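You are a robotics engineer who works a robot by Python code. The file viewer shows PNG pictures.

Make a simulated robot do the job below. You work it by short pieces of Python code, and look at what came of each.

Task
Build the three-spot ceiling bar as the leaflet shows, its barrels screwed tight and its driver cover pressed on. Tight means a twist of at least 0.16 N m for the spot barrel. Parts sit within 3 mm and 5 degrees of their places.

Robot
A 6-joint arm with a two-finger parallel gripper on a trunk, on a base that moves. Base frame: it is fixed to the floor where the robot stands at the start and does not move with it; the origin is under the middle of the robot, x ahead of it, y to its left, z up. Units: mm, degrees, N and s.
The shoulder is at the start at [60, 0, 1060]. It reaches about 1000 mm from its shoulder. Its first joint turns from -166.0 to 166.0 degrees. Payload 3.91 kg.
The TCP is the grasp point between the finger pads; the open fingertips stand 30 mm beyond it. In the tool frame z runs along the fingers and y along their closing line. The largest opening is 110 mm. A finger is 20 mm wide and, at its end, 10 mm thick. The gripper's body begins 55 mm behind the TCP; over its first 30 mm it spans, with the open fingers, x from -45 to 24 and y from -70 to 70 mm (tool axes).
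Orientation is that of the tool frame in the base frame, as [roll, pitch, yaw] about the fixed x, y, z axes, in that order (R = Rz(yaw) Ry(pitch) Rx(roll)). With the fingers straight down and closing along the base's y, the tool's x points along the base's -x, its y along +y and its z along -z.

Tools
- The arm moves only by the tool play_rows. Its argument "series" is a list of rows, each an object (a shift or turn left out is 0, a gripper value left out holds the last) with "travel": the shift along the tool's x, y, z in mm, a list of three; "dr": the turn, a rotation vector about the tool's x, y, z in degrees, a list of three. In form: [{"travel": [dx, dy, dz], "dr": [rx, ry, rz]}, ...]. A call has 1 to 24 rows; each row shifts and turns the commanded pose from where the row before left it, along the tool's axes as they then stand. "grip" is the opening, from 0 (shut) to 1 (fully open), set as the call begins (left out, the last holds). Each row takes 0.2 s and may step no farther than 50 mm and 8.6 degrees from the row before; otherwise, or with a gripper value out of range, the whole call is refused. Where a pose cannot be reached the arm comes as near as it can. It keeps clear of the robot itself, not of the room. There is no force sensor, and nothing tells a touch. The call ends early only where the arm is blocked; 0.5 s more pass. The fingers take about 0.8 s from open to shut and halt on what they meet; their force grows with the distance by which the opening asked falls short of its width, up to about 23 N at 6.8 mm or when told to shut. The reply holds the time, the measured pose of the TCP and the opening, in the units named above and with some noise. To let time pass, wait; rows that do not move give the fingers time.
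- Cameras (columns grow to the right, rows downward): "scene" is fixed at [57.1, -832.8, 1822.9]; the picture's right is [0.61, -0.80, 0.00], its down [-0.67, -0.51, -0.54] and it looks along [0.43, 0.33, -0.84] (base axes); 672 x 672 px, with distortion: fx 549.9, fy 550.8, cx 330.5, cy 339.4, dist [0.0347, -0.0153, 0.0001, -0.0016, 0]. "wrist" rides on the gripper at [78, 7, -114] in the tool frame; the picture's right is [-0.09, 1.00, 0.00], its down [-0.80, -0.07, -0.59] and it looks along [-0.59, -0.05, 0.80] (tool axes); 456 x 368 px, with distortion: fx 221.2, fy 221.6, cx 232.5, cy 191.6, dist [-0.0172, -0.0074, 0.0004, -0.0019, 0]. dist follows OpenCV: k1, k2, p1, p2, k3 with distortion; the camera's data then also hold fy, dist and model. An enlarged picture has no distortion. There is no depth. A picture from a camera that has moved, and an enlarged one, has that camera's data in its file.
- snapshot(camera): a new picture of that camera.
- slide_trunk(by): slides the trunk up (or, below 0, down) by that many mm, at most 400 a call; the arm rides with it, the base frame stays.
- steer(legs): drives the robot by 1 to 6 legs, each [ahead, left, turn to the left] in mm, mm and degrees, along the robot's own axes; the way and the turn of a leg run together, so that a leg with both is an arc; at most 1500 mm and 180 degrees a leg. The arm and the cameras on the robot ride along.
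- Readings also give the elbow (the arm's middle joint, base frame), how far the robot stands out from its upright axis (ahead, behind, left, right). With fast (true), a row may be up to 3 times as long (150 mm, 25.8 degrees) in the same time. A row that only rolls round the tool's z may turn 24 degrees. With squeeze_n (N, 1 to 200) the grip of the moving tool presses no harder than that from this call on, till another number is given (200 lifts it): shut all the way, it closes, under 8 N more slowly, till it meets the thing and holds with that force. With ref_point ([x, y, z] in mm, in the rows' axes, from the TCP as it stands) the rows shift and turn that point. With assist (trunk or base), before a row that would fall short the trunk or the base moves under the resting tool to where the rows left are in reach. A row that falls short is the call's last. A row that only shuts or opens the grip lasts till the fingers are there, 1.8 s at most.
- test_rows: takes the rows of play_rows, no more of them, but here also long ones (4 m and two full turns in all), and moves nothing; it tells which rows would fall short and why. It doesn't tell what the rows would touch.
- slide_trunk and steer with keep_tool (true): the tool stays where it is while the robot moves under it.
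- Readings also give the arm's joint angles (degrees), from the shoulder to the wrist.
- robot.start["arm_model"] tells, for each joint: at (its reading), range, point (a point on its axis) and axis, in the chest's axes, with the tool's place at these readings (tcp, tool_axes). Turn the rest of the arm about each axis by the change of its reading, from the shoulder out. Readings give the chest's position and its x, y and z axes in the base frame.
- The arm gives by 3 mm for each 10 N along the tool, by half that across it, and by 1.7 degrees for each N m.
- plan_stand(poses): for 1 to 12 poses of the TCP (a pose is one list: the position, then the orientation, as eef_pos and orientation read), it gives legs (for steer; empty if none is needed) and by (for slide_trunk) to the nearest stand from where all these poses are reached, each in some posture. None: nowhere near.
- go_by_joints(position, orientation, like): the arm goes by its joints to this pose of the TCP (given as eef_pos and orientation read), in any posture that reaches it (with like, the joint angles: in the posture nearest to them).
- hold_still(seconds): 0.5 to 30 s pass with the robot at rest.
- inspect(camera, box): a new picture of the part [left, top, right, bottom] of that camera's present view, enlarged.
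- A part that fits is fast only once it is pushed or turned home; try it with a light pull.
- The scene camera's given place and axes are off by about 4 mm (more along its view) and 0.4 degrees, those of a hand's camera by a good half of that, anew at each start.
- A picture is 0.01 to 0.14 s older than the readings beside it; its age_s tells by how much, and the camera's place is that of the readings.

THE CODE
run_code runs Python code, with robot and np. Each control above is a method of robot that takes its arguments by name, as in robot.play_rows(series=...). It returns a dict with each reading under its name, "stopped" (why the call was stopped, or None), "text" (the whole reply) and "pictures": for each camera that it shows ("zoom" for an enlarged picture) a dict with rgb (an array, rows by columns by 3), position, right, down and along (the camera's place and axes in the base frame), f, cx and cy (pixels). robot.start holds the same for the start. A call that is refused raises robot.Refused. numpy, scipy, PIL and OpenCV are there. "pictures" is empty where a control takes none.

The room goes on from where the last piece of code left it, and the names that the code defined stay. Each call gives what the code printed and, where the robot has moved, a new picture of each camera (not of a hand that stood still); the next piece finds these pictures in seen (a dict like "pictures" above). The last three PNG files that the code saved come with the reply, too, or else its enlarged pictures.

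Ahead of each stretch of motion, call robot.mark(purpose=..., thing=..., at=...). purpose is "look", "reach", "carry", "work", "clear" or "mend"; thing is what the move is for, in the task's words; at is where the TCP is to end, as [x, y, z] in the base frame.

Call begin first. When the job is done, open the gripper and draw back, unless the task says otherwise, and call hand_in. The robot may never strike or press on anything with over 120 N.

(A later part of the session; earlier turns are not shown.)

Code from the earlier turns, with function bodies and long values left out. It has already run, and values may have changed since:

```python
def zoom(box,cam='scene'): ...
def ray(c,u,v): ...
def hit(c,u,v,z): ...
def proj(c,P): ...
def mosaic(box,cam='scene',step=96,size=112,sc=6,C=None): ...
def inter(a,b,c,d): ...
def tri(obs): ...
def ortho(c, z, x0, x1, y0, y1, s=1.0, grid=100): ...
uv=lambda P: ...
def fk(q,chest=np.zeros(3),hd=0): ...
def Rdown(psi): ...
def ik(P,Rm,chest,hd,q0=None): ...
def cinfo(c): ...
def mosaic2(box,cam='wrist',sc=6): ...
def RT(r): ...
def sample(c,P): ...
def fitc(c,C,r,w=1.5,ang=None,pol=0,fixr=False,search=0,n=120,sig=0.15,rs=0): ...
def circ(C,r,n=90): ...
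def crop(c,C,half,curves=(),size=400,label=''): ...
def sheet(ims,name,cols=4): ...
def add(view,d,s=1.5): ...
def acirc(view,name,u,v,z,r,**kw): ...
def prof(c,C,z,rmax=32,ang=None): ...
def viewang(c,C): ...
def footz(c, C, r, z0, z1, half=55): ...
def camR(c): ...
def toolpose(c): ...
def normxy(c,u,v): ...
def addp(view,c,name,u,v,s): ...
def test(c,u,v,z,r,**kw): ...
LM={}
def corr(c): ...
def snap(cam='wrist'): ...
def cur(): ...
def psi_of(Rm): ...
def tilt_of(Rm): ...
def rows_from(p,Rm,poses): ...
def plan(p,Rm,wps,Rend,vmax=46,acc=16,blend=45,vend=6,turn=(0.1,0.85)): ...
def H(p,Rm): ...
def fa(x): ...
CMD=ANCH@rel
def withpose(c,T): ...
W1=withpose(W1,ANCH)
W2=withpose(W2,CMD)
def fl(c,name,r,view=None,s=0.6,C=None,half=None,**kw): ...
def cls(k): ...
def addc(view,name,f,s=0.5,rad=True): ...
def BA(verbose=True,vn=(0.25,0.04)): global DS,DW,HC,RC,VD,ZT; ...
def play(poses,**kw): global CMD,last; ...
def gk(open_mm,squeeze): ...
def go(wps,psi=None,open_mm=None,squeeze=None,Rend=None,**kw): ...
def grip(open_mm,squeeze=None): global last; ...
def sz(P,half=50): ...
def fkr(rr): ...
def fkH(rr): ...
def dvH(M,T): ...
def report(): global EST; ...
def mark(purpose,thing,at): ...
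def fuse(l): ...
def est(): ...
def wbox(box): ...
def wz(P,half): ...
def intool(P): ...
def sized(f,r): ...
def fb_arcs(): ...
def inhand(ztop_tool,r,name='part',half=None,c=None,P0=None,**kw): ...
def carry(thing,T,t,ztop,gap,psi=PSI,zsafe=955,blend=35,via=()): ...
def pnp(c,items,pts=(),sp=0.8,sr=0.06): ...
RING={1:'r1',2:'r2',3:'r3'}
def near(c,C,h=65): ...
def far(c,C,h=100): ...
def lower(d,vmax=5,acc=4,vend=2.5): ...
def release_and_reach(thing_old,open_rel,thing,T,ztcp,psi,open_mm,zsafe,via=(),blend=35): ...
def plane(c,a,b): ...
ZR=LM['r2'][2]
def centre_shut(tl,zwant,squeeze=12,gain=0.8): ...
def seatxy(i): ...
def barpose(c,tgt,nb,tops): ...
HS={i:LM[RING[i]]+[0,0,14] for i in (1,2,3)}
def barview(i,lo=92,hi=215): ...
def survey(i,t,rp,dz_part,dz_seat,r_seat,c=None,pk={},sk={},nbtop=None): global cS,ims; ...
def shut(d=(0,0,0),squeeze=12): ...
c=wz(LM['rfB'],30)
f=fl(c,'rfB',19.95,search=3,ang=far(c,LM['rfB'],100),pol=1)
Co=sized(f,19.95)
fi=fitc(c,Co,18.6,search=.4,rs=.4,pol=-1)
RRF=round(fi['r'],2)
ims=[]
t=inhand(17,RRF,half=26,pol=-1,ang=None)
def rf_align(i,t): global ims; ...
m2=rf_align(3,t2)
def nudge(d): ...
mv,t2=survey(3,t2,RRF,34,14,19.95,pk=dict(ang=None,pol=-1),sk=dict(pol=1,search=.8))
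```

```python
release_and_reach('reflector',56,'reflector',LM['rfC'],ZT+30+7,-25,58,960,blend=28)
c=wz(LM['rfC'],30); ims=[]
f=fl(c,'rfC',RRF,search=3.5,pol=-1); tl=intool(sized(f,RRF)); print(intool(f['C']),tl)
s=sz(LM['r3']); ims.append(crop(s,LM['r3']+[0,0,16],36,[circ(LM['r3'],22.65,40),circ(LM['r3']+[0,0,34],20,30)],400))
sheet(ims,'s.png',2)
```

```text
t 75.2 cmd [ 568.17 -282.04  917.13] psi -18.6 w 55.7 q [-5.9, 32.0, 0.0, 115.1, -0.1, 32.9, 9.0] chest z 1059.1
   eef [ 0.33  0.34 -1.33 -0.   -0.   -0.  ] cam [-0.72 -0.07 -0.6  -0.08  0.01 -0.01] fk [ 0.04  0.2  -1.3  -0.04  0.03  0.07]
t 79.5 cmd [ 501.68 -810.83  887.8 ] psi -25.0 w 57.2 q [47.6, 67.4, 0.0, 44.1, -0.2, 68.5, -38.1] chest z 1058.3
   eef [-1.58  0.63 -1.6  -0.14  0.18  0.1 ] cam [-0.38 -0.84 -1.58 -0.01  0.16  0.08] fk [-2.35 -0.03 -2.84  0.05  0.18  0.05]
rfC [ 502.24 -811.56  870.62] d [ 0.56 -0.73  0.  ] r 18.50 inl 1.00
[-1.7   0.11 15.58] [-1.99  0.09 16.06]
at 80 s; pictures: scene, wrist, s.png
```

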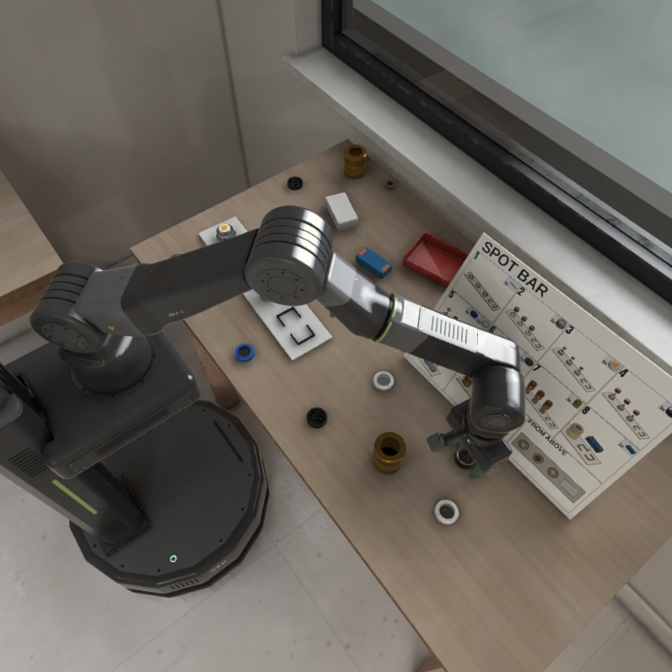

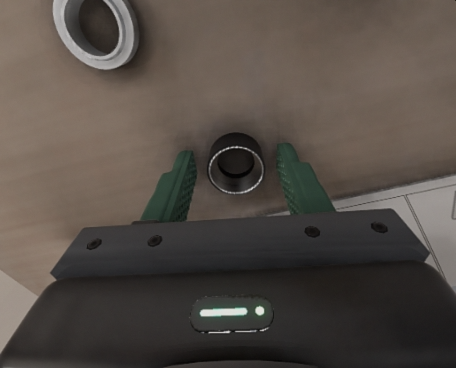

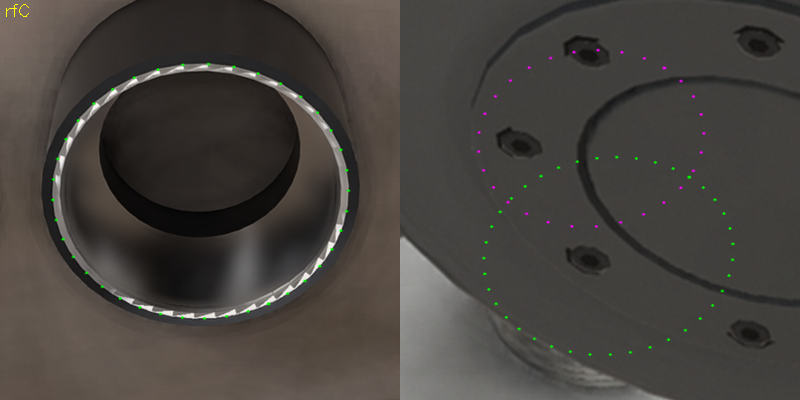

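```python
centre_shut(tl,16.3,squeeze=12)
ims=[]
t=inhand(16.3,RRF,half=26,pol=-1,ang=None)
carry('reflector',HS[2]+[0.2,-.6,0],t,ZR+34,12,zsafe=962,blend=25)
mv,t2=survey(2,t,RRF,34,14,19.95,pk=dict(ang=None,pol=-1),sk=dict(pol=1,search=.8))
m2=rf_align(2,t2)
```

```text
t 81.1 cmd [ 503.16 -811.43  888.05] psi -25.0 w 39.5 q [47.5, 67.4, 0.0, 44.0, -0.1, 68.5, -38.1] chest z 1058.3
   eef [-0.56  0.73 -0.85 -0.18  0.08  0.1 ] cam [-1.45 -0.33 -1.08 -0.13  0.11 -0.06] fk [-2.12  0.61 -2.64 -0.    0.05  0.12]
part [ 502.46 -811.34  870.78] d [ 0.33 -0.08  0.  ] r 18.54 inl 1.00
  in hand [-0.47  0.06 16.54]  at assumed z [-0.33  0.07 16.3 ]
t 86.0 cmd [ 600.84 -187.57  929.91] psi -18.6 w 39.5 q [-21.7, 31.1, 0.0, 112.7, 0.0, 36.2, 25.0] chest z 1059.5
   eef [-0.24  1.57 -1.51  0.06  0.19 -0.2 ] cam [ 0.28 -0.24 -0.6  -0.    0.07 -0.22] fk [ 1.15 -0.19 -1.46 -0.01  0.02 -0.22]
r1 [632.58 -92.23 867.36] d [-0.38  0.05  0.  ] r 22.65 inl 1.00
r2 [ 600.66 -187.22  867.37] d [-0.45 -0.16  0.  ] r 22.65 inl 1.00
r3 [ 568.85 -282.26  867.38] d [-0.41 -0.41  0.  ] r 22.65 inl 1.00
part [ 601.33 -187.02  912.31] d [ 0.02 -0.02  0.  ] r 18.54 inl 0.79
  in hand [-0.61  0.04 16.72]  at assumed z [-0.5   0.04 16.54]
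  pnp [ 0.56  0.1  -0.5   0.01 -0.01 -0.03] cost 1.9 hand-cmd [ 0.58  0.76 -1.56  0.03  0.09 -0.24]
seat [ 601.28 -187.48  881.37] d [ 0.16 -0.42  0.  ] r 19.95 inl 1.00
PART-collar [ 0.87  0.1  44.26] SEAT-collar [ 0.16 -0.42 14.  ] MOVE [ -0.71  -0.52 -10.26]
bore [ 601.81 -186.87  899.63] d [-0.16  0.08  0.  ] r 13.46 inl 1.00
led [ 601.31 -188.05  889.17] d [ 0.2  -0.99  0.  ] r 8.00 inl 1.00
bore->led [ -0.5   -1.18 -10.26] sized [ 0.   -0.   -0.01]
at 86 s; pictures: scene, wrist, s.png, s2.png
```

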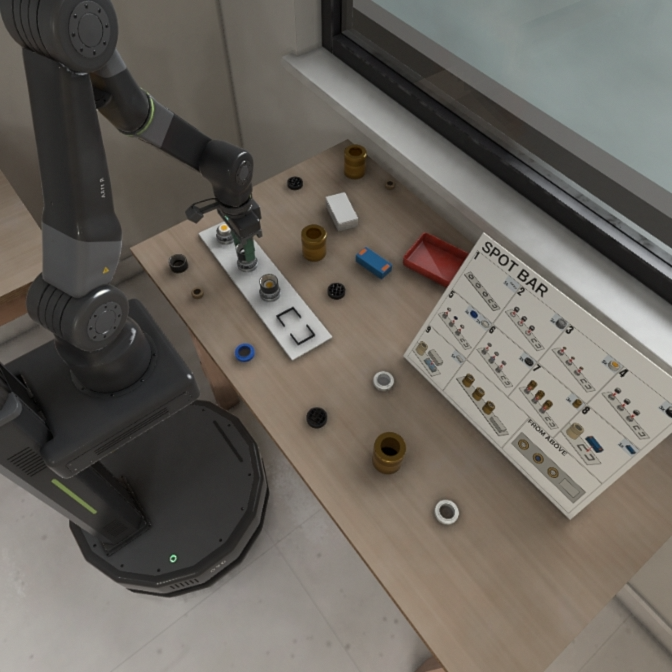

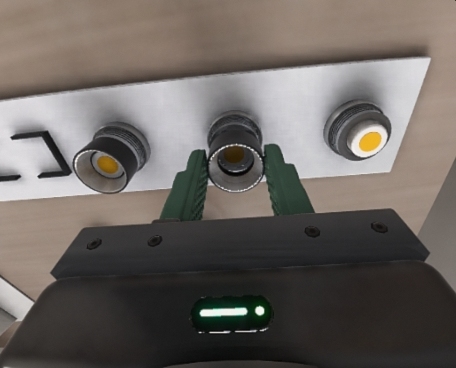

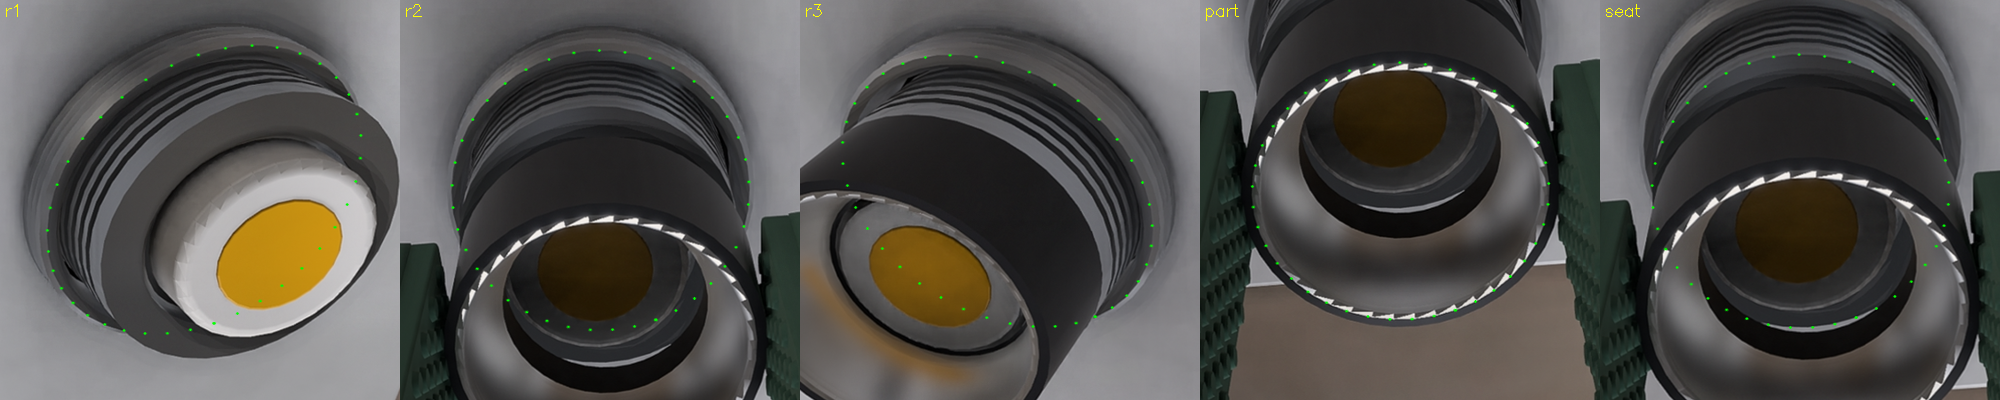

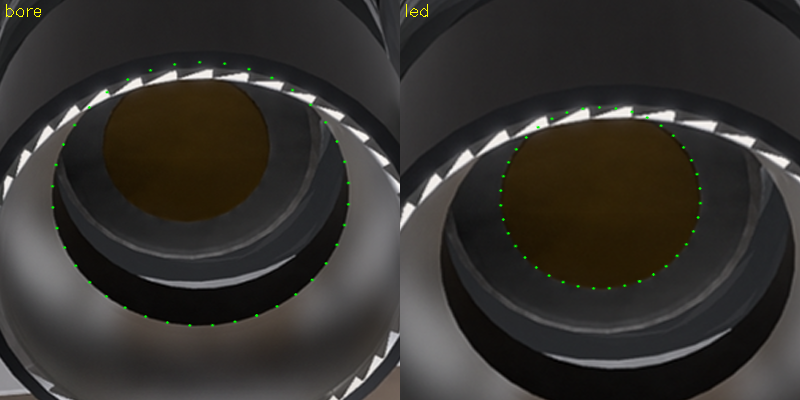

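```python
lower([-0.4,-0.3,-11.5])
mv,t2=survey(2,t2,RRF,34,14,19.95,pk=dict(ang=None,pol=-1),sk=dict(pol=1,search=.8))
```

```text
t 87.0 cmd [ 600.44 -187.87  918.41] psi -18.6 w 39.5 q [-21.5, 32.6, 0.0, 113.1, 0.0, 34.3, 24.7] chest z 1059.6
   eef [ 0.16 -1.23 -0.01  0.06  0.19 -0.2 ] cam [-0.5  -0.56 -0.3   0.01  0.14 -0.1 ] fk [ 0.91 -1.06 -0.19 -0.01  0.02 -0.11]
r1 [632.6  -92.9  867.36] d [-0.36 -0.62  0.  ] r 22.65 inl 1.00
r2 [ 600.8  -187.85  867.37] d [-0.31 -0.79  0.  ] r 22.65 inl 1.00
r3 [ 569.11 -282.85  867.38] d [-0.16 -1.01  0.  ] r 22.65 inl 1.00
part [ 600.83 -188.92  901.54] d [-0.  0.  0.] r 18.57 inl 0.81
  in hand [-0.6   0.04 16.71]  at assumed z [-0.6   0.04 16.72]
  pnp [ 0.38  0.74 -0.33  0.02 -0.01 -0.08] cost 2.7 hand-cmd [ 0.21 -0.16 -0.48  0.04  0.11 -0.21]
seat [ 601.03 -187.82  881.37] d [-0.08 -0.76  0.  ] r 19.95 inl 0.94
PART-collar [ 0.09 -1.11 33.85] SEAT-collar [-0.08 -0.76 14.  ] MOVE [-0.17  0.35  0.15]
at 87 s; pictures: scene, wrist, s.png
```

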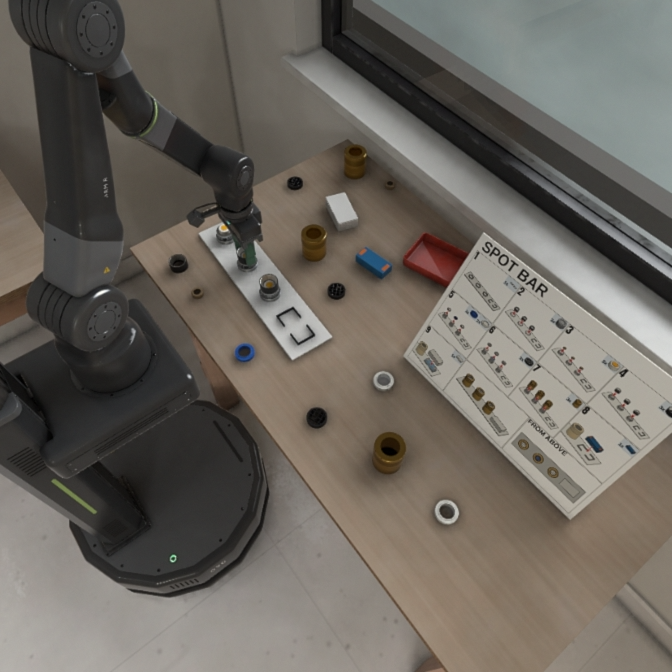

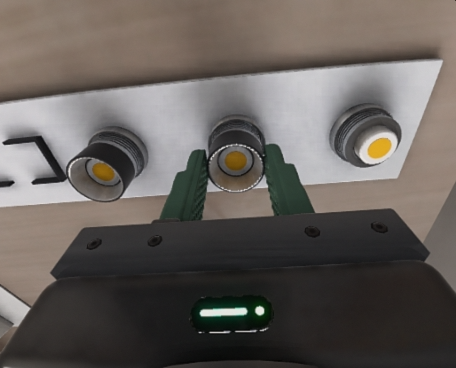

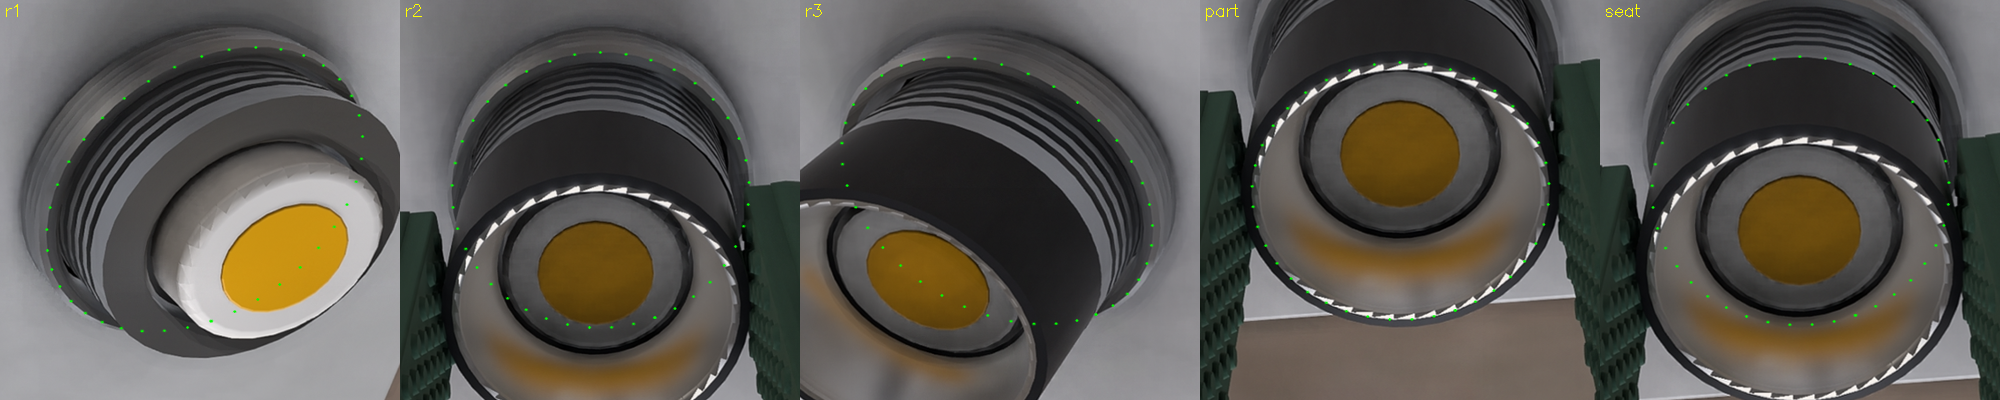

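```python
release_and_reach('reflector',56,'reflector',LM['rfA'],ZT+30+6.5,-10,58,960,blend=28)
c=wz(LM['rfA'],30); ims=[]
f=fl(c,'rfA',RRF,search=3.5,pol=-1); tl=intool(sized(f,RRF)); print(intool(f['C']),tl)
s=sz(LM['r2']); 
for i in (2,3): ims.append(crop(s,LM[RING[i]]+[0,0,16],36,[circ(LM[RING[i]],22.65,40),circ(LM[RING[i]]+[0,0,34],20,30)],400))
sheet(ims,'s.png',3)
```

```text
t 87.7 cmd [ 600.44 -187.87  918.41] psi -18.6 w 55.7 q [-21.4, 32.8, 0.0, 113.2, 0.0, 34.0, 24.7] chest z 1059.4
   eef [-1.14 -0.03 -2.31  0.06  0.19 -0.2 ] cam [ 0.51 -1.15 -2.27  0.    0.13 -0.32] fk [ 0.69 -1.94 -1.97 -0.01  0.03 -0.22]
t 89.8 cmd [505.89 -63.35 887.3 ] psi -10.0 w 57.7 q [-49.2, 33.3, 0.0, 126.6, -0.3, 20.1, 44.1] chest z 1059.5
   eef [ 0.71  0.95 -1.2  -0.1   0.02 -0.1 ] cam [-0.28  0.09 -1.27 -0.16  0.02 -0.31] fk [ 1.42 -1.1  -1.05 -0.12 -0.05 -0.13]
rfA [505.17 -62.61 870.61] d [-0.72  0.74  0.  ] r 18.39 inl 0.72
[ 0.96  0.08 15.45] [ 0.24  0.04 16.68]
at 90 s; pictures: scene, wrist, s.png
```

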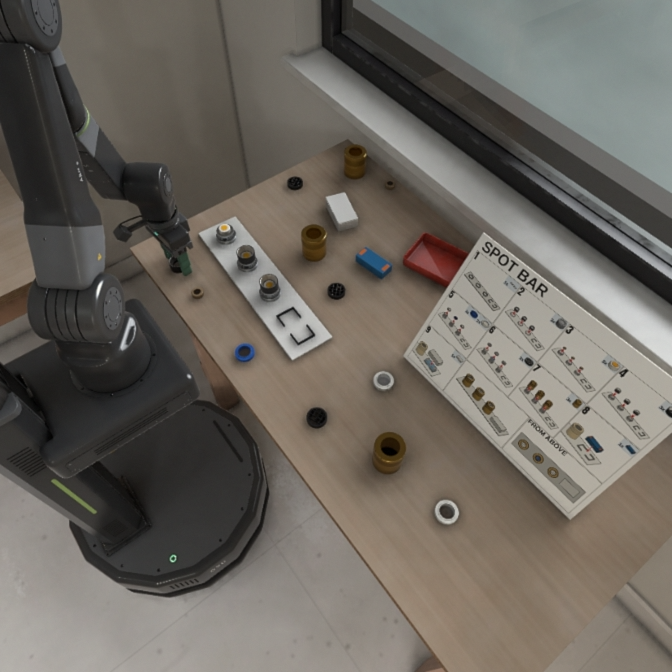

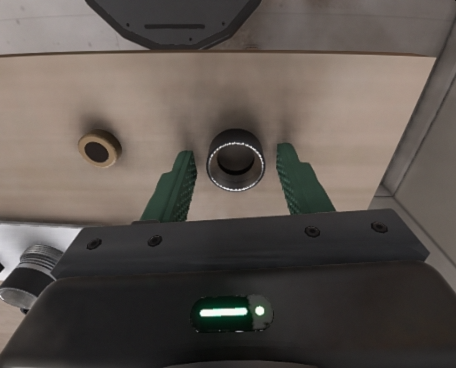

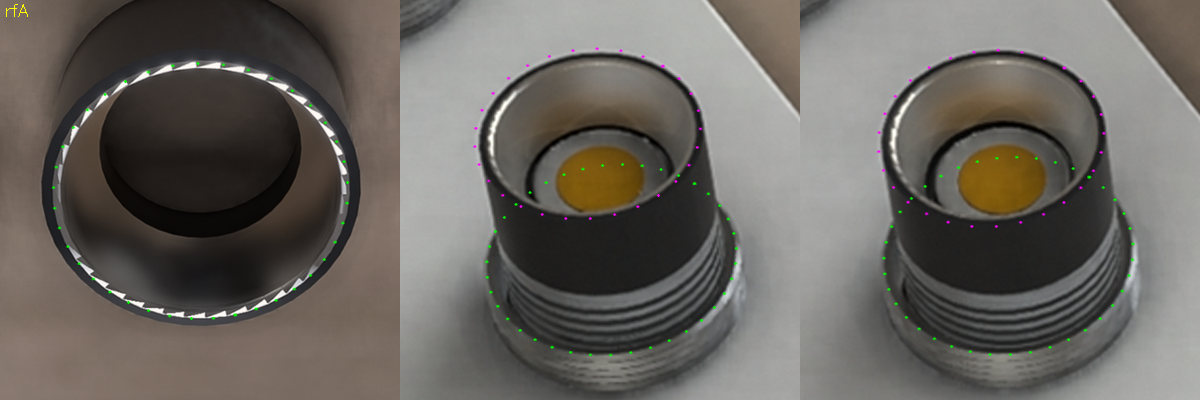

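```python
shut()
ims=[]
t=inhand(16.3,RRF,half=26,pol=-1,ang=None)
carry('reflector',HS[1]+[-0.2,0.2,0],t,ZR+34,12,zsafe=950,blend=25)
mv,t2=survey(1,t,RRF,34,14,19.95,pk=dict(ang=None,pol=-1),sk=dict(pol=1,search=.8))
m2=rf_align(1,t2)
```

```text
t 91.6 cmd [505.89 -63.35 887.3 ] psi -10.0 w 39.7 q [-49.3, 33.3, 0.0, 126.5, -0.4, 20.4, 44.3] chest z 1059.5
   eef [ 0.91  1.15 -1.   -0.3   0.05 -0.2 ] cam [ 1.25 -0.37 -0.87 -0.2   0.11 -0.29] fk [ 1.33 -0.74 -0.87 -0.26  0.09 -0.14]
part [506.69 -62.99 870.07] d [-0.26  0.04  0.  ] r 18.65 inl 0.79
  in hand [ 0.61  0.02 15.72]  at assumed z [ 0.26 -0.01 16.3 ]
t 93.4 cmd [633.33 -92.29 929.09] psi -18.6 w 39.7 q [-35.0, 34.0, 0.0, 106.7, -0.3, 39.4, 38.2] chest z 1059.5
   eef [-0.83  0.79 -0.39 -0.28  0.1   0.2 ] cam [ 0.32  0.71 -0.07 -0.12  0.03  0.06] fk [ 0.17 -0.77 -0.3  -0.24  0.06  0.12]
r1 [632.8  -91.92 867.36] d [-0.16  0.37  0.  ] r 22.65 inl 1.00
r2 [ 600.94 -186.72  867.37] d [-0.17  0.34  0.  ] r 22.65 inl 0.88
part [632.56 -91.4  913.14] d [ 0.07 -0.01  0.  ] r 18.52 inl 0.79
  in hand [ 0.32  0.01 16.09]  at assumed z [ 0.54  0.02 15.72]
  pnp [ 0.17 -0.37 -0.05 -0.   -0.    0.01] cost 0.9 hand-cmd [-0.08  0.39 -0.27 -0.21  0.06  0.13]
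seat [632.59 -92.05 881.36] d [-0.37  0.23  0.  ] r 19.95 inl 1.00
PART-collar [-0.03  0.43 45.36] SEAT-collar [-0.37  0.23 14.  ] MOVE [ -0.34  -0.19 -11.36]
bore [632.68 -91.77 900.72] d [-0.23  0.14  0.  ] r 13.50 inl 1.00
led [632.6  -91.66 889.16] d [-0.36  0.62  0.  ] r 8.00 inl 1.00
bore->led [ -0.09   0.11 -11.35] sized [-0.23  0.09  0.45]
at 93 s; pictures: scene, wrist, s.png, s2.png
```

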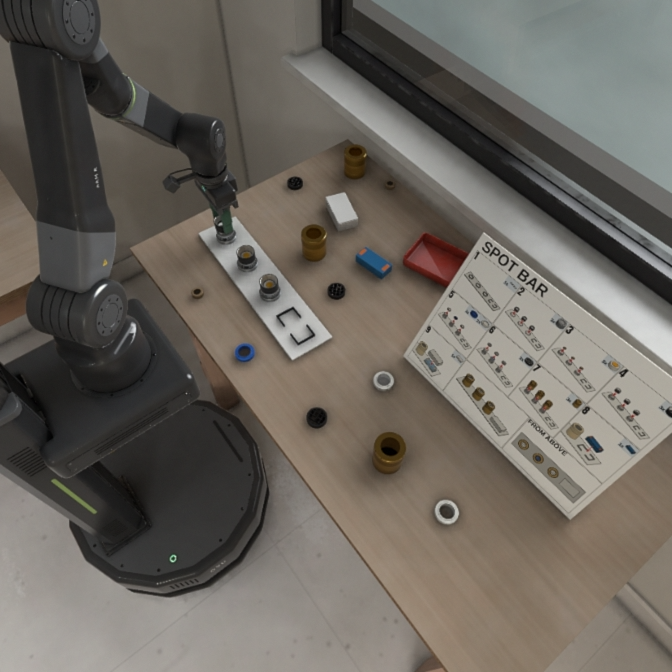

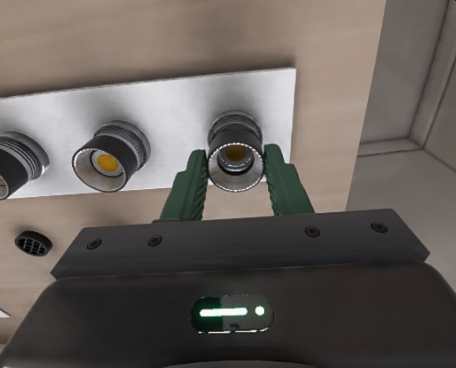

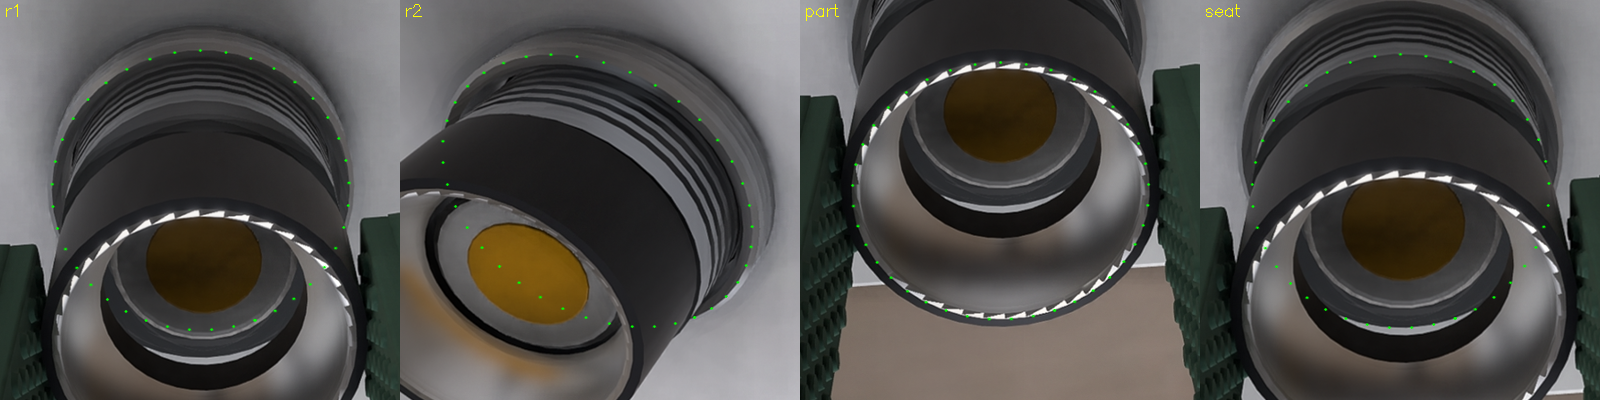

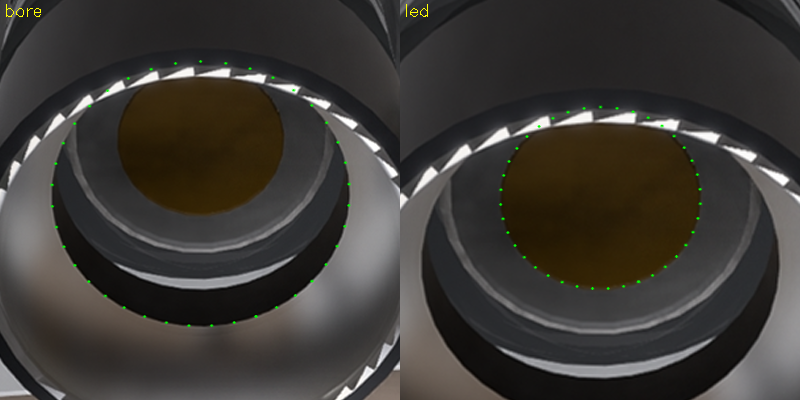

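```python
lower([0.1,-0.1,-12.1])
mv,t2=survey(1,t2,RRF,34,14,19.95,pk=dict(ang=None,pol=-1),sk=dict(pol=1,search=.8))
# lens geometry from earlier pictures
c=corr(W2); fi=fitc(c,LM['blue'],13.43,search=1.5,rs=.3); C=fi['C']; print(C,fi['r'])
for r0,dz in ((15,0),(20,2),(20,2.5),(20,3)):
    f=fitc(c,C-[0,0,dz],r0,search=.5,rs=.6,ang=far(c,C,90)); print(r0,dz,f['C']-C,f['r'],f['inl'])
c=corr(W1); fi=fitc(c,LM['wA'],13.43,search=1.5,rs=.3); C=fi['C']; print(footz(c,C,20,C[2]-14,C[2]-1))
```

```text
t 94.4 cmd [633.43 -92.39 916.99] psi -18.6 w 39.7 q [-35.0, 35.6, 0.0, 106.9, -0.3, 37.6, 38.2] chest z 1059.5
   eef [ 0.37  1.09 -0.99 -0.28  0.1   0.2 ] cam [-0.42  0.22  1.46 -0.22  0.14 -0.  ] fk [ 0.83 -0.37  0.29 -0.23  0.06  0.12]
r1 [632.6  -92.2  867.36] d [-0.36  0.08  0.  ] r 22.65 inl 1.00
r2 [ 600.69 -187.1   867.37] d [-0.43 -0.03  0.  ] r 22.65 inl 0.89
part [633.08 -91.71 901.13] d [ 0.   -0.01  0.  ] r 18.56 inl 0.78
  in hand [ 0.29  0.   16.13]  at assumed z [ 0.31  0.   16.09]
  pnp [ 0.43 -0.1  -0.25 -0.   -0.    0.02] cost 1.0 hand-cmd [ 0.41  0.55 -0.01 -0.25  0.1   0.13]
seat [632.61 -91.93 881.36] d [-0.35  0.35  0.  ] r 19.95 inl 0.99
PART-collar [ 0.57  0.46 33.48] SEAT-collar [-0.35  0.35 14.  ] MOVE [-0.92 -0.11  0.52]
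[ 422.44 -339.63  863.67] 13.414679535488041
15 0 [-0.15 -0.32  0.  ] 15.292669289793402 1.0
20 2 [-0.04  0.01 -2.  ] 19.930683397747682 1.0
20 2.5 [ 0.12  0.07 -2.5 ] 19.984886570632213 1.0
20 3 [ 0.29  0.14 -3.  ] 20.04181109033541 1.0
[(2.0, 9.12), (10.0, 4.93), (12.75, 0.92)]
at 94 s; pictures: scene, wrist, s.png
```

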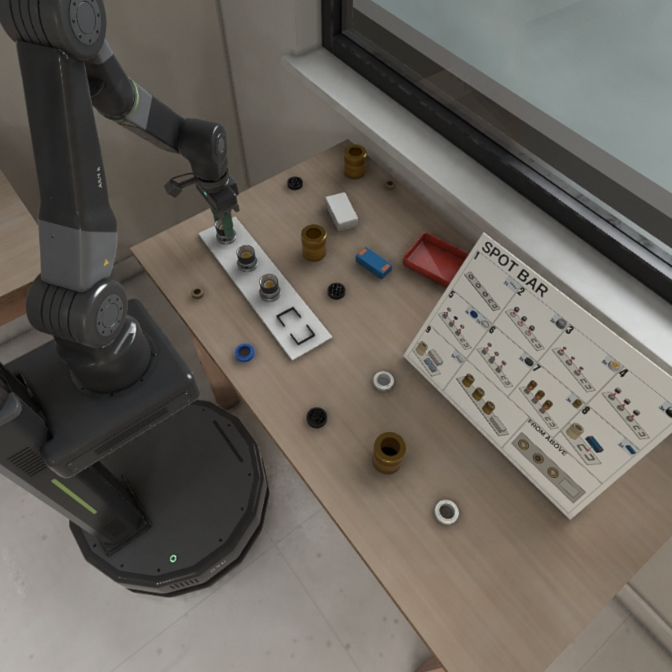

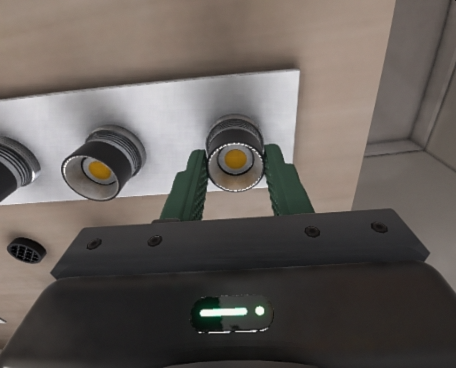

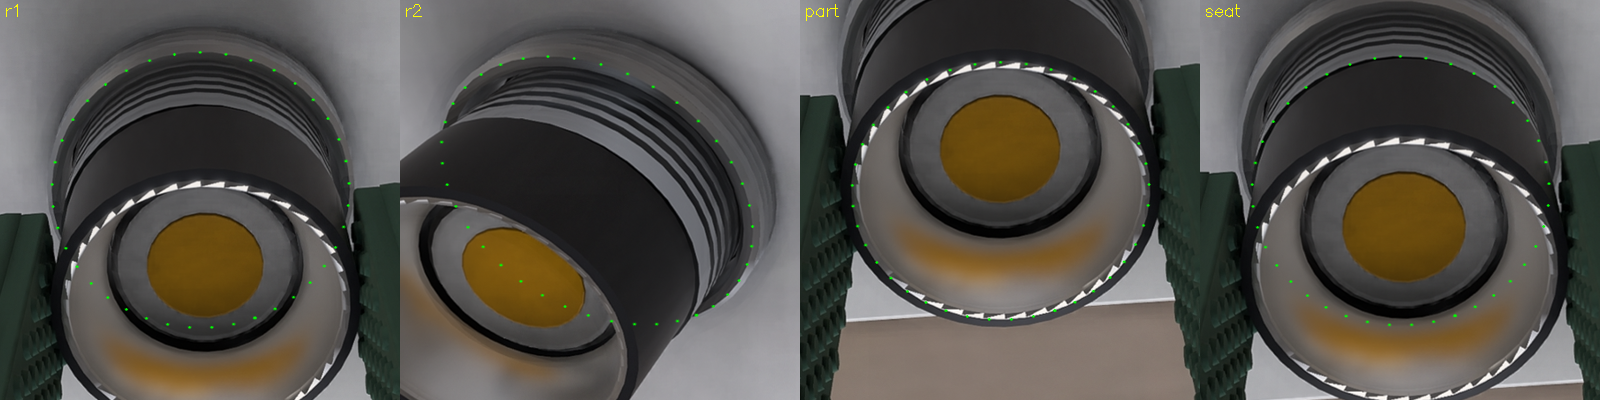

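```python
release_and_reach('reflector',56,'blue lens',LM['blue'],LM['blue'][2]+22,-28,58,962,blend=28)
c=wz(LM['blue'],30); ims=[]
f=fl(c,'blue',13.43,search=3.5); tl=intool(sized(f,13.43)); print(intool(f['C']),tl)
s=sz(LM['r1']); 
for i in (1,): ims.append(crop(s,LM[RING[i]]+[0,0,16],36,[circ(LM[RING[i]],22.65,40),circ(LM[RING[i]]+[0,0,34],20,30)],400))
ims.append(crop(c,f['C'],28,[],400))
sheet(ims,'s.png',3)
```

```text
t 95.2 cmd [633.43 -92.39 916.99] psi -18.6 w 55.4 q [-35.0, 35.7, 0.0, 106.9, -0.3, 37.5, 38.2] chest z 1059.5
   eef [-0.43  0.99 -0.09 -0.28  0.1   0.2 ] cam [ 0.52  0.63 -1.07 -0.18  0.15  0.1 ] fk [ 0.93 -0.44 -0.41 -0.23  0.06  0.12]
t 98.1 cmd [ 422.5  -339.45  885.67] psi -28.0 w 57.4 q [14.9, 32.5, 0.0, 130.9, 0.8, 16.7, -3.2] chest z 1060.3
   eef [-0.5  -0.25 -1.47  0.09 -0.05 -0.  ] cam [-0.65 -0.08 -1.8   0.23 -0.03 -0.04] fk [-1.75  0.22 -0.37  0.28 -0.03  0.02]
blue [ 422.47 -340.08  863.67] d [-0.03 -0.63  0.  ] r 13.38 inl 1.00
[-0.72 -0.22 20.36] [-1.03 -0.24 20.9 ]
at 98 s; pictures: scene, wrist, s.png
```

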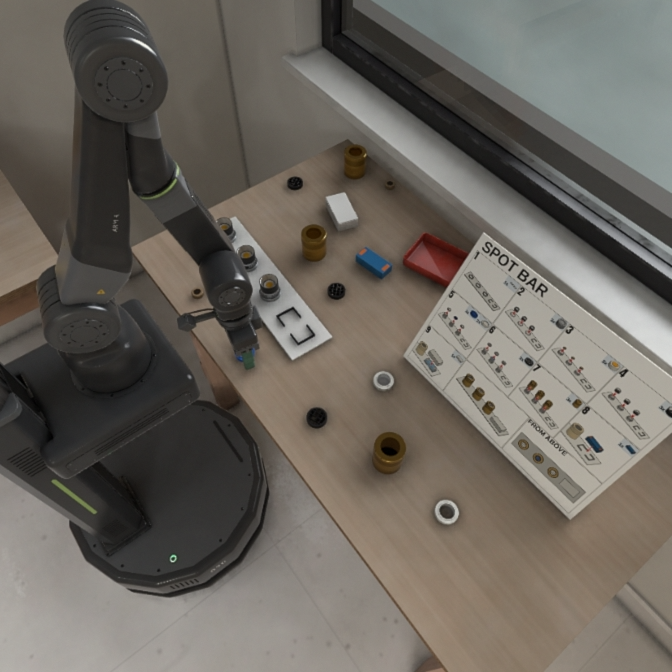

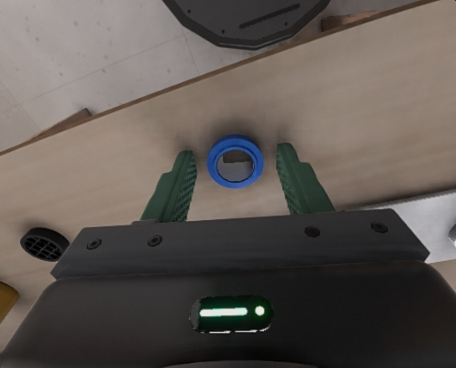

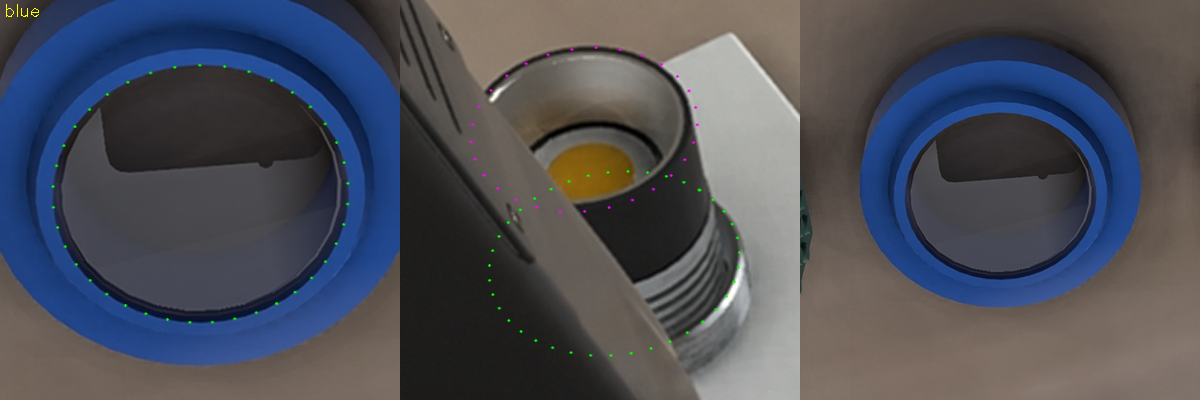

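```python
centre_shut(tl,21.6,squeeze=12)
ims=[]
t=inhand(21.6,13.43,half=26,ang=None)
carry('blue lens',HS[2]+[0.1,-.7,0],t,ZR+44,7,zsafe=965,blend=25)
mv,t2=survey(2,t,13.43,44,34,19.95,pk=dict(ang=None),sk=dict(pol=0,search=1.2))
ims=[]
for i in (1,3):
    f=fl(cS,'rf%d'%i,RRF,C=LM[RING[i]]+[0,0,33.8],pol=-1,search=2.5)
f=fl(cS,'rf2',RRF,C=LM['r2']+[0,0,33.8],pol=-1,search=1.5,fixr=True,rs=0,ang=near(cS,LM['r2'],55))
ims.append(crop(cS,LM['r2']+[0,0,38],30,[],400))
sheet(ims,'s2.png',4)
```

```text
t 99.6 cmd [ 423.14 -340.01  886.36] psi -28.0 w 38.9 q [14.9, 32.2, 0.0, 130.8, 0.3, 16.7, -2.9] chest z 1060.3
   eef [-0.74  0.91 -1.16 -0.09 -0.18  0.1 ] cam [-0.45 -0.12  0.66 -0.08 -0.31  0.06] fk [-0.54 -0.82  0.51 -0.05 -0.31  0.2 ]
part [ 422.27 -339.35  864.51] d [-0.37  0.29  0.  ] r 13.44 inl 1.00
  in hand [ 0.52  0.09 21.51]  at assumed z [ 0.47  0.08 21.6 ]
t 101.9 cmd [ 601.68 -188.01  939.88] psi -18.6 w 38.9 q [-21.5, 29.8, 0.0, 111.8, 0.3, 38.5, 24.3] chest z 1060.4
   eef [ 3.22  1.11  0.12  0.13  0.06 -0.1 ] cam [ 0.93  0.23 -0.36  0.14  0.17 -0.1 ] fk [3.28 0.85 0.03 0.17 0.15 0.05]
r1 [633.23 -92.34 867.36] d [ 0.26 -0.06  0.  ] r 22.65 inl 1.00
r2 [ 601.22 -187.38  867.37] d [ 0.11 -0.32  0.  ] r 22.65 inl 1.00
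r3 [ 569.33 -282.48  867.38] d [ 0.07 -0.64  0.  ] r 22.65 inl 1.00
part [ 603.27 -187.07  918.25] d [ 0.03 -0.03  0.  ] r 13.40 inl 1.00
  in hand [ 0.29  0.06 21.84]  at assumed z [ 0.48  0.07 21.51]
  pnp [ 0.05  0.25 -0.73  0.   -0.    0.  ] cost 1.6 hand-cmd [ 2.12  0.92 -0.84  0.15  0.12 -0.05]
seat [ 600.98 -188.1   901.37] d [-0.14 -1.03  0.  ] r 19.95 inl 0.99
PART-collar [ 2.38  0.17 49.82] SEAT-collar [-0.14 -1.03 34.  ] MOVE [-2.52 -1.21 -5.82]
rf1 [633.01 -91.07 901.16] d [0.05 1.22 0.  ] r 18.60 inl 0.82
rf3 [ 569.61 -282.5   901.18] d [ 0.34 -0.66  0.  ] r 18.60 inl 0.86
rf2 [ 601.15 -188.17  901.17] d [ 0.04 -1.11  0.  ] r 18.57 inl 0.72
at 102 s; pictures: scene, wrist, s.png, s2.png
```

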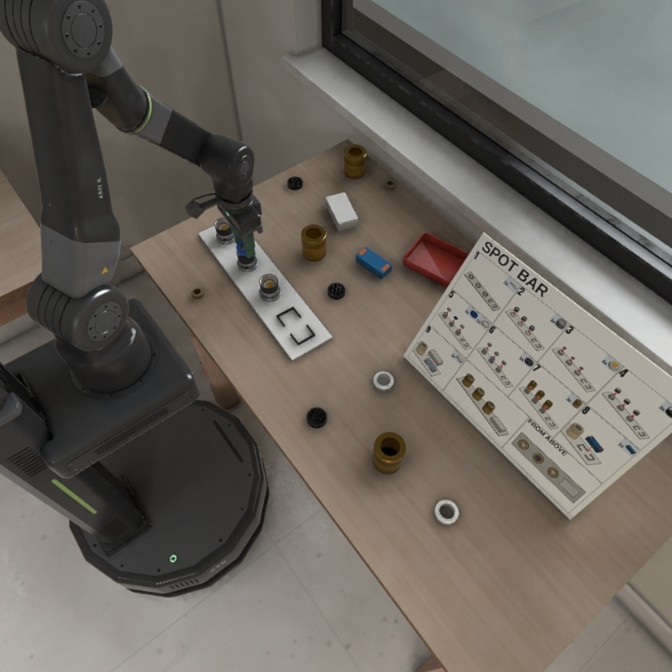

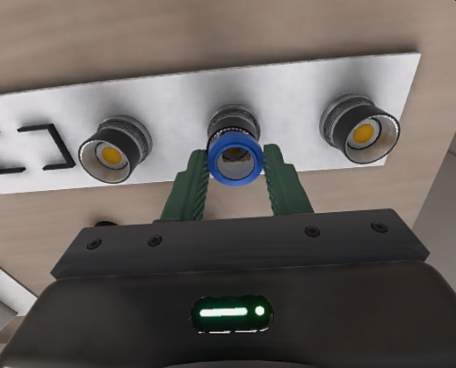

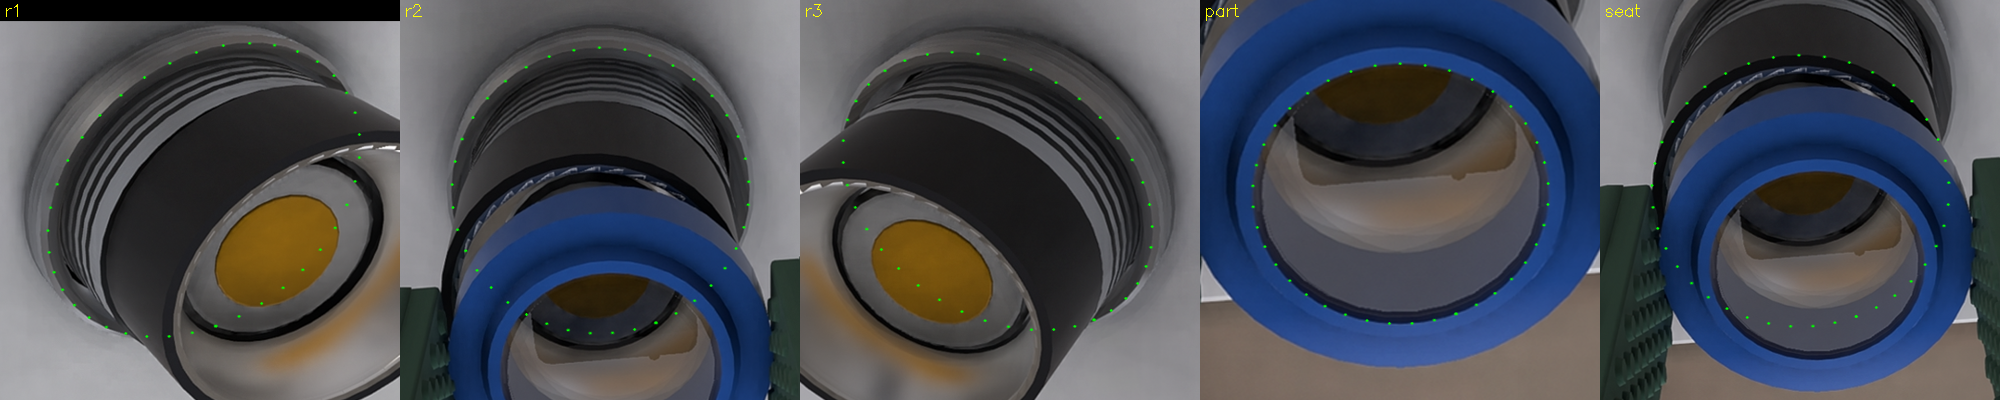

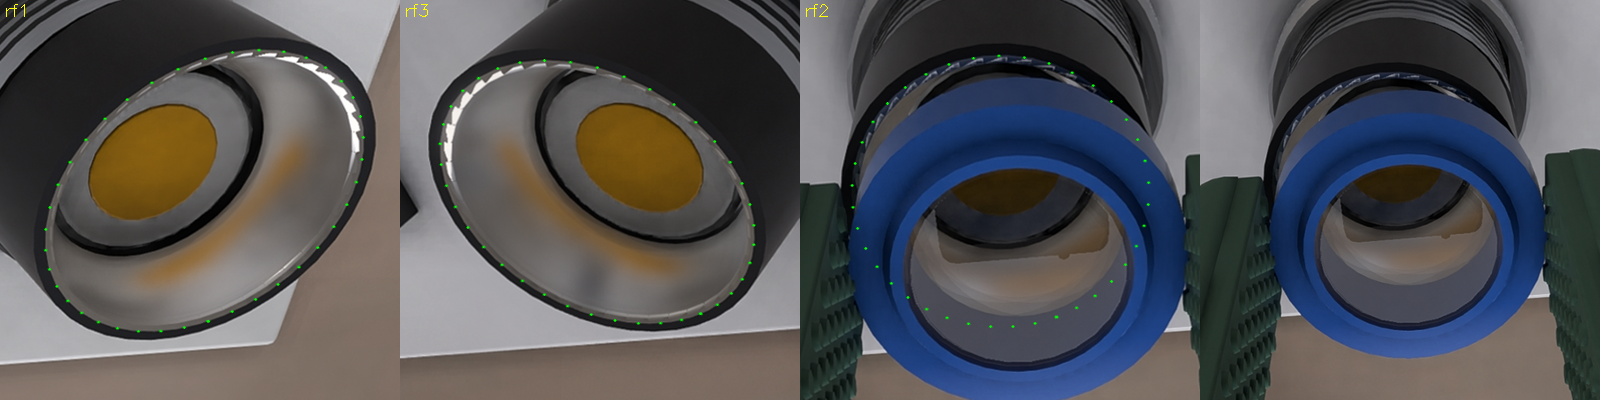

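```python
lower([-1.5,-0.45,-6.4],vmax=3,acc=3,vend=2)
mv,t2=survey(2,t2,13.43,44,34,19.95,pk=dict(ang=None),sk=dict(pol=0,search=1.2))
s=sz(LM['r2']); sheet([crop(s,LM['r2']+[0,0,25],36,[],600),crop(cS,LM['r2']+[0,0,38],30,[],600)],'s2.png',2)
```

```text
t 102.7 cmd [ 600.18 -188.46  933.48] psi -18.6 w 38.9 q [-21.4, 30.5, 0.0, 112.3, 0.4, 37.2, 24.1] chest z 1060.5
   eef [ 2.42  1.66  1.02  0.22  0.03 -0.1 ] cam [ 1.14 -0.6  -0.36  0.17  0.15 -0.14] fk [3.15 0.81 0.65 0.23 0.04 0.07]
r1 [633.13 -92.23 867.36] d [0.17 0.05 0.  ] r 22.65 inl 1.00
r2 [ 601.11 -187.21  867.37] d [-0.   -0.15  0.  ] r 22.65 inl 1.00
r3 [ 569.2  -282.22  867.38] d [-0.06 -0.38  0.  ] r 22.65 inl 1.00
part [ 601.67 -187.7   911.97] d [0.   0.01 0.  ] r 13.43 inl 1.00
  in hand [ 0.3   0.06 21.83]  at assumed z [ 0.29  0.06 21.84]
  pnp [ 0.13  0.1  -0.55 -0.01  0.    0.02] cost 1.5 hand-cmd [ 1.91  0.63 -0.22  0.2   0.07 -0.04]
seat [ 601.79 -187.64  901.37] d [ 0.68 -0.58  0.  ] r 19.95 inl 0.98
PART-collar [ 0.68 -0.53 44.06] SEAT-collar [ 0.68 -0.58 34.  ] MOVE [-0.   -0.04 -0.06]
at 103 s; pictures: scene, wrist, s.png, s2.png
```

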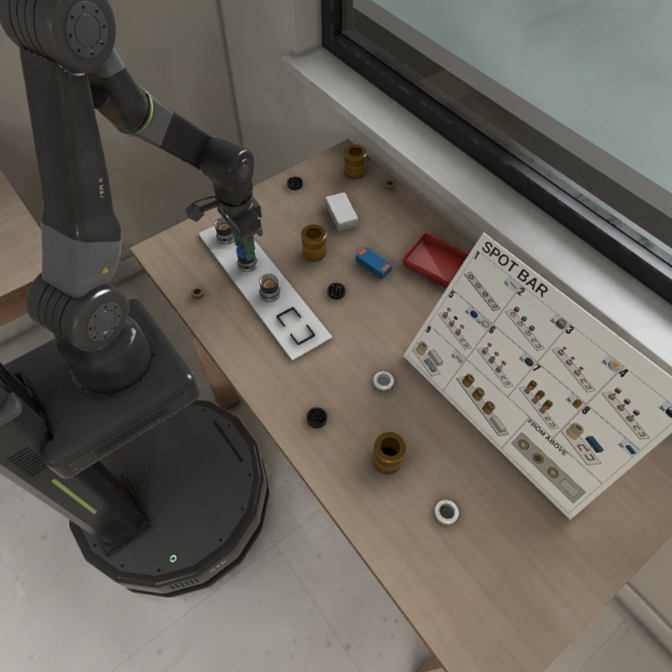

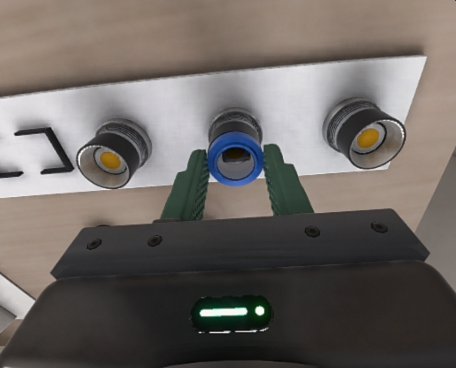

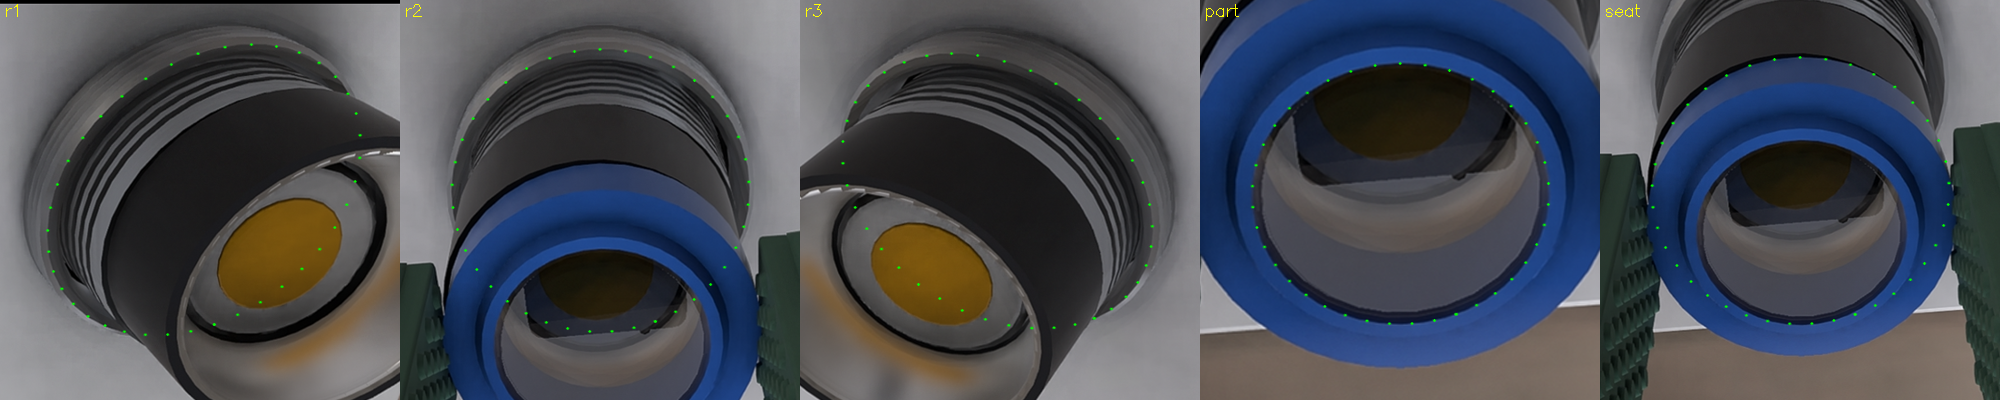

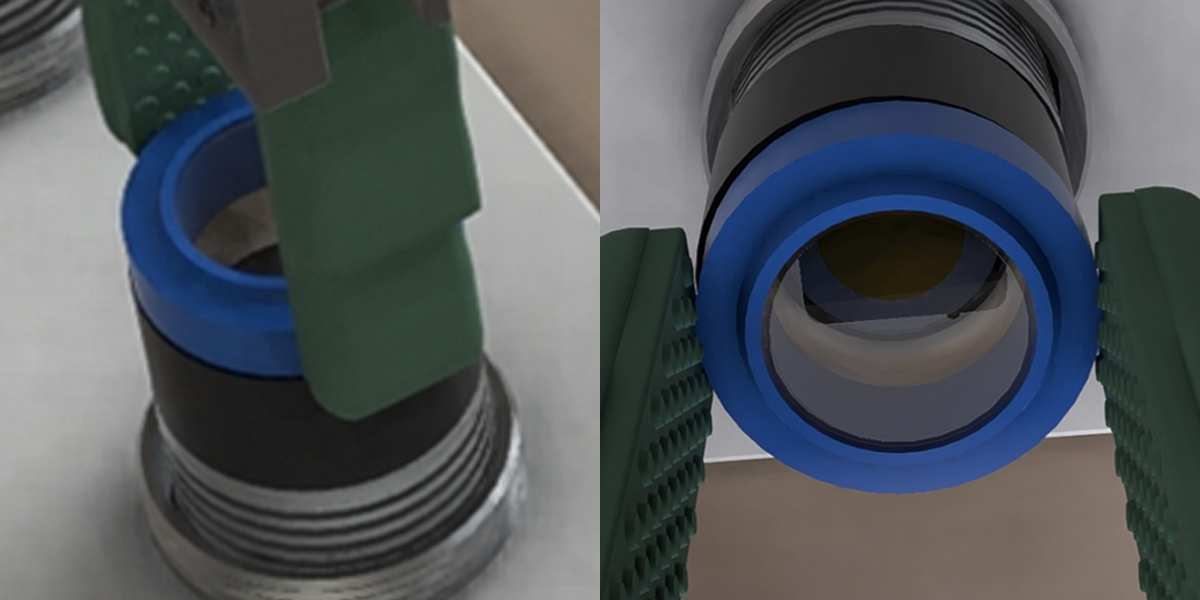

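```python
release_and_reach('blue lens',56,'white lens',LM['wA'],LM['wA'][2]+22.3,-25,58,968,blend=26)
c=wz(LM['wA'],30); ims=[]
f=fl(c,'wA',13.43,search=3.5,pol=1); tl=intool(sized(f,13.43)); print(intool(f['C']),tl)
s=sz(LM['r2']); 
for i in (2,): ims.append(crop(s,LM[RING[i]]+[0,0,22],40,[circ(LM[RING[i]],22.65,40),circ(LM[RING[i]]+[0,0,42],20,30)],400))
sheet(ims,'s.png',2)
```

```text
t 103.5 cmd [ 600.18 -188.46  933.48] psi -18.6 w 56.1 q [-21.3, 30.5, 0.0, 112.3, 0.5, 37.2, 24.0] chest z 1060.3
   eef [ 1.02 -0.24 -1.08  0.22  0.03 -0.1 ] cam [ 1.82  0.18  0.09  0.34  0.12 -0.1 ] fk [ 3.08  0.29  0.34  0.29  0.05 -0.01]
t 107.7 cmd [ 540.67 -602.27  885.96] psi -25.0 w 57.9 q [33.4, 50.1, 0.0, 83.2, -0.3, 46.8, -23.6] chest z 1059.2
   eef [-0.27  1.27 -1.06 -0.01  0.22 -0.1 ] cam [ 0.26  1.67 -0.11 -0.06  0.24 -0.21] fk [-0.92  1.48 -1.35  0.02  0.26 -0.11]
wA [ 541.48 -602.68  863.66] d [ 0.81 -0.4   0.  ] r 13.45 inl 1.00
[-1.62 -1.3  21.71] [-1.51 -1.3  21.52]
at 108 s; pictures: scene, wrist, s.png
```

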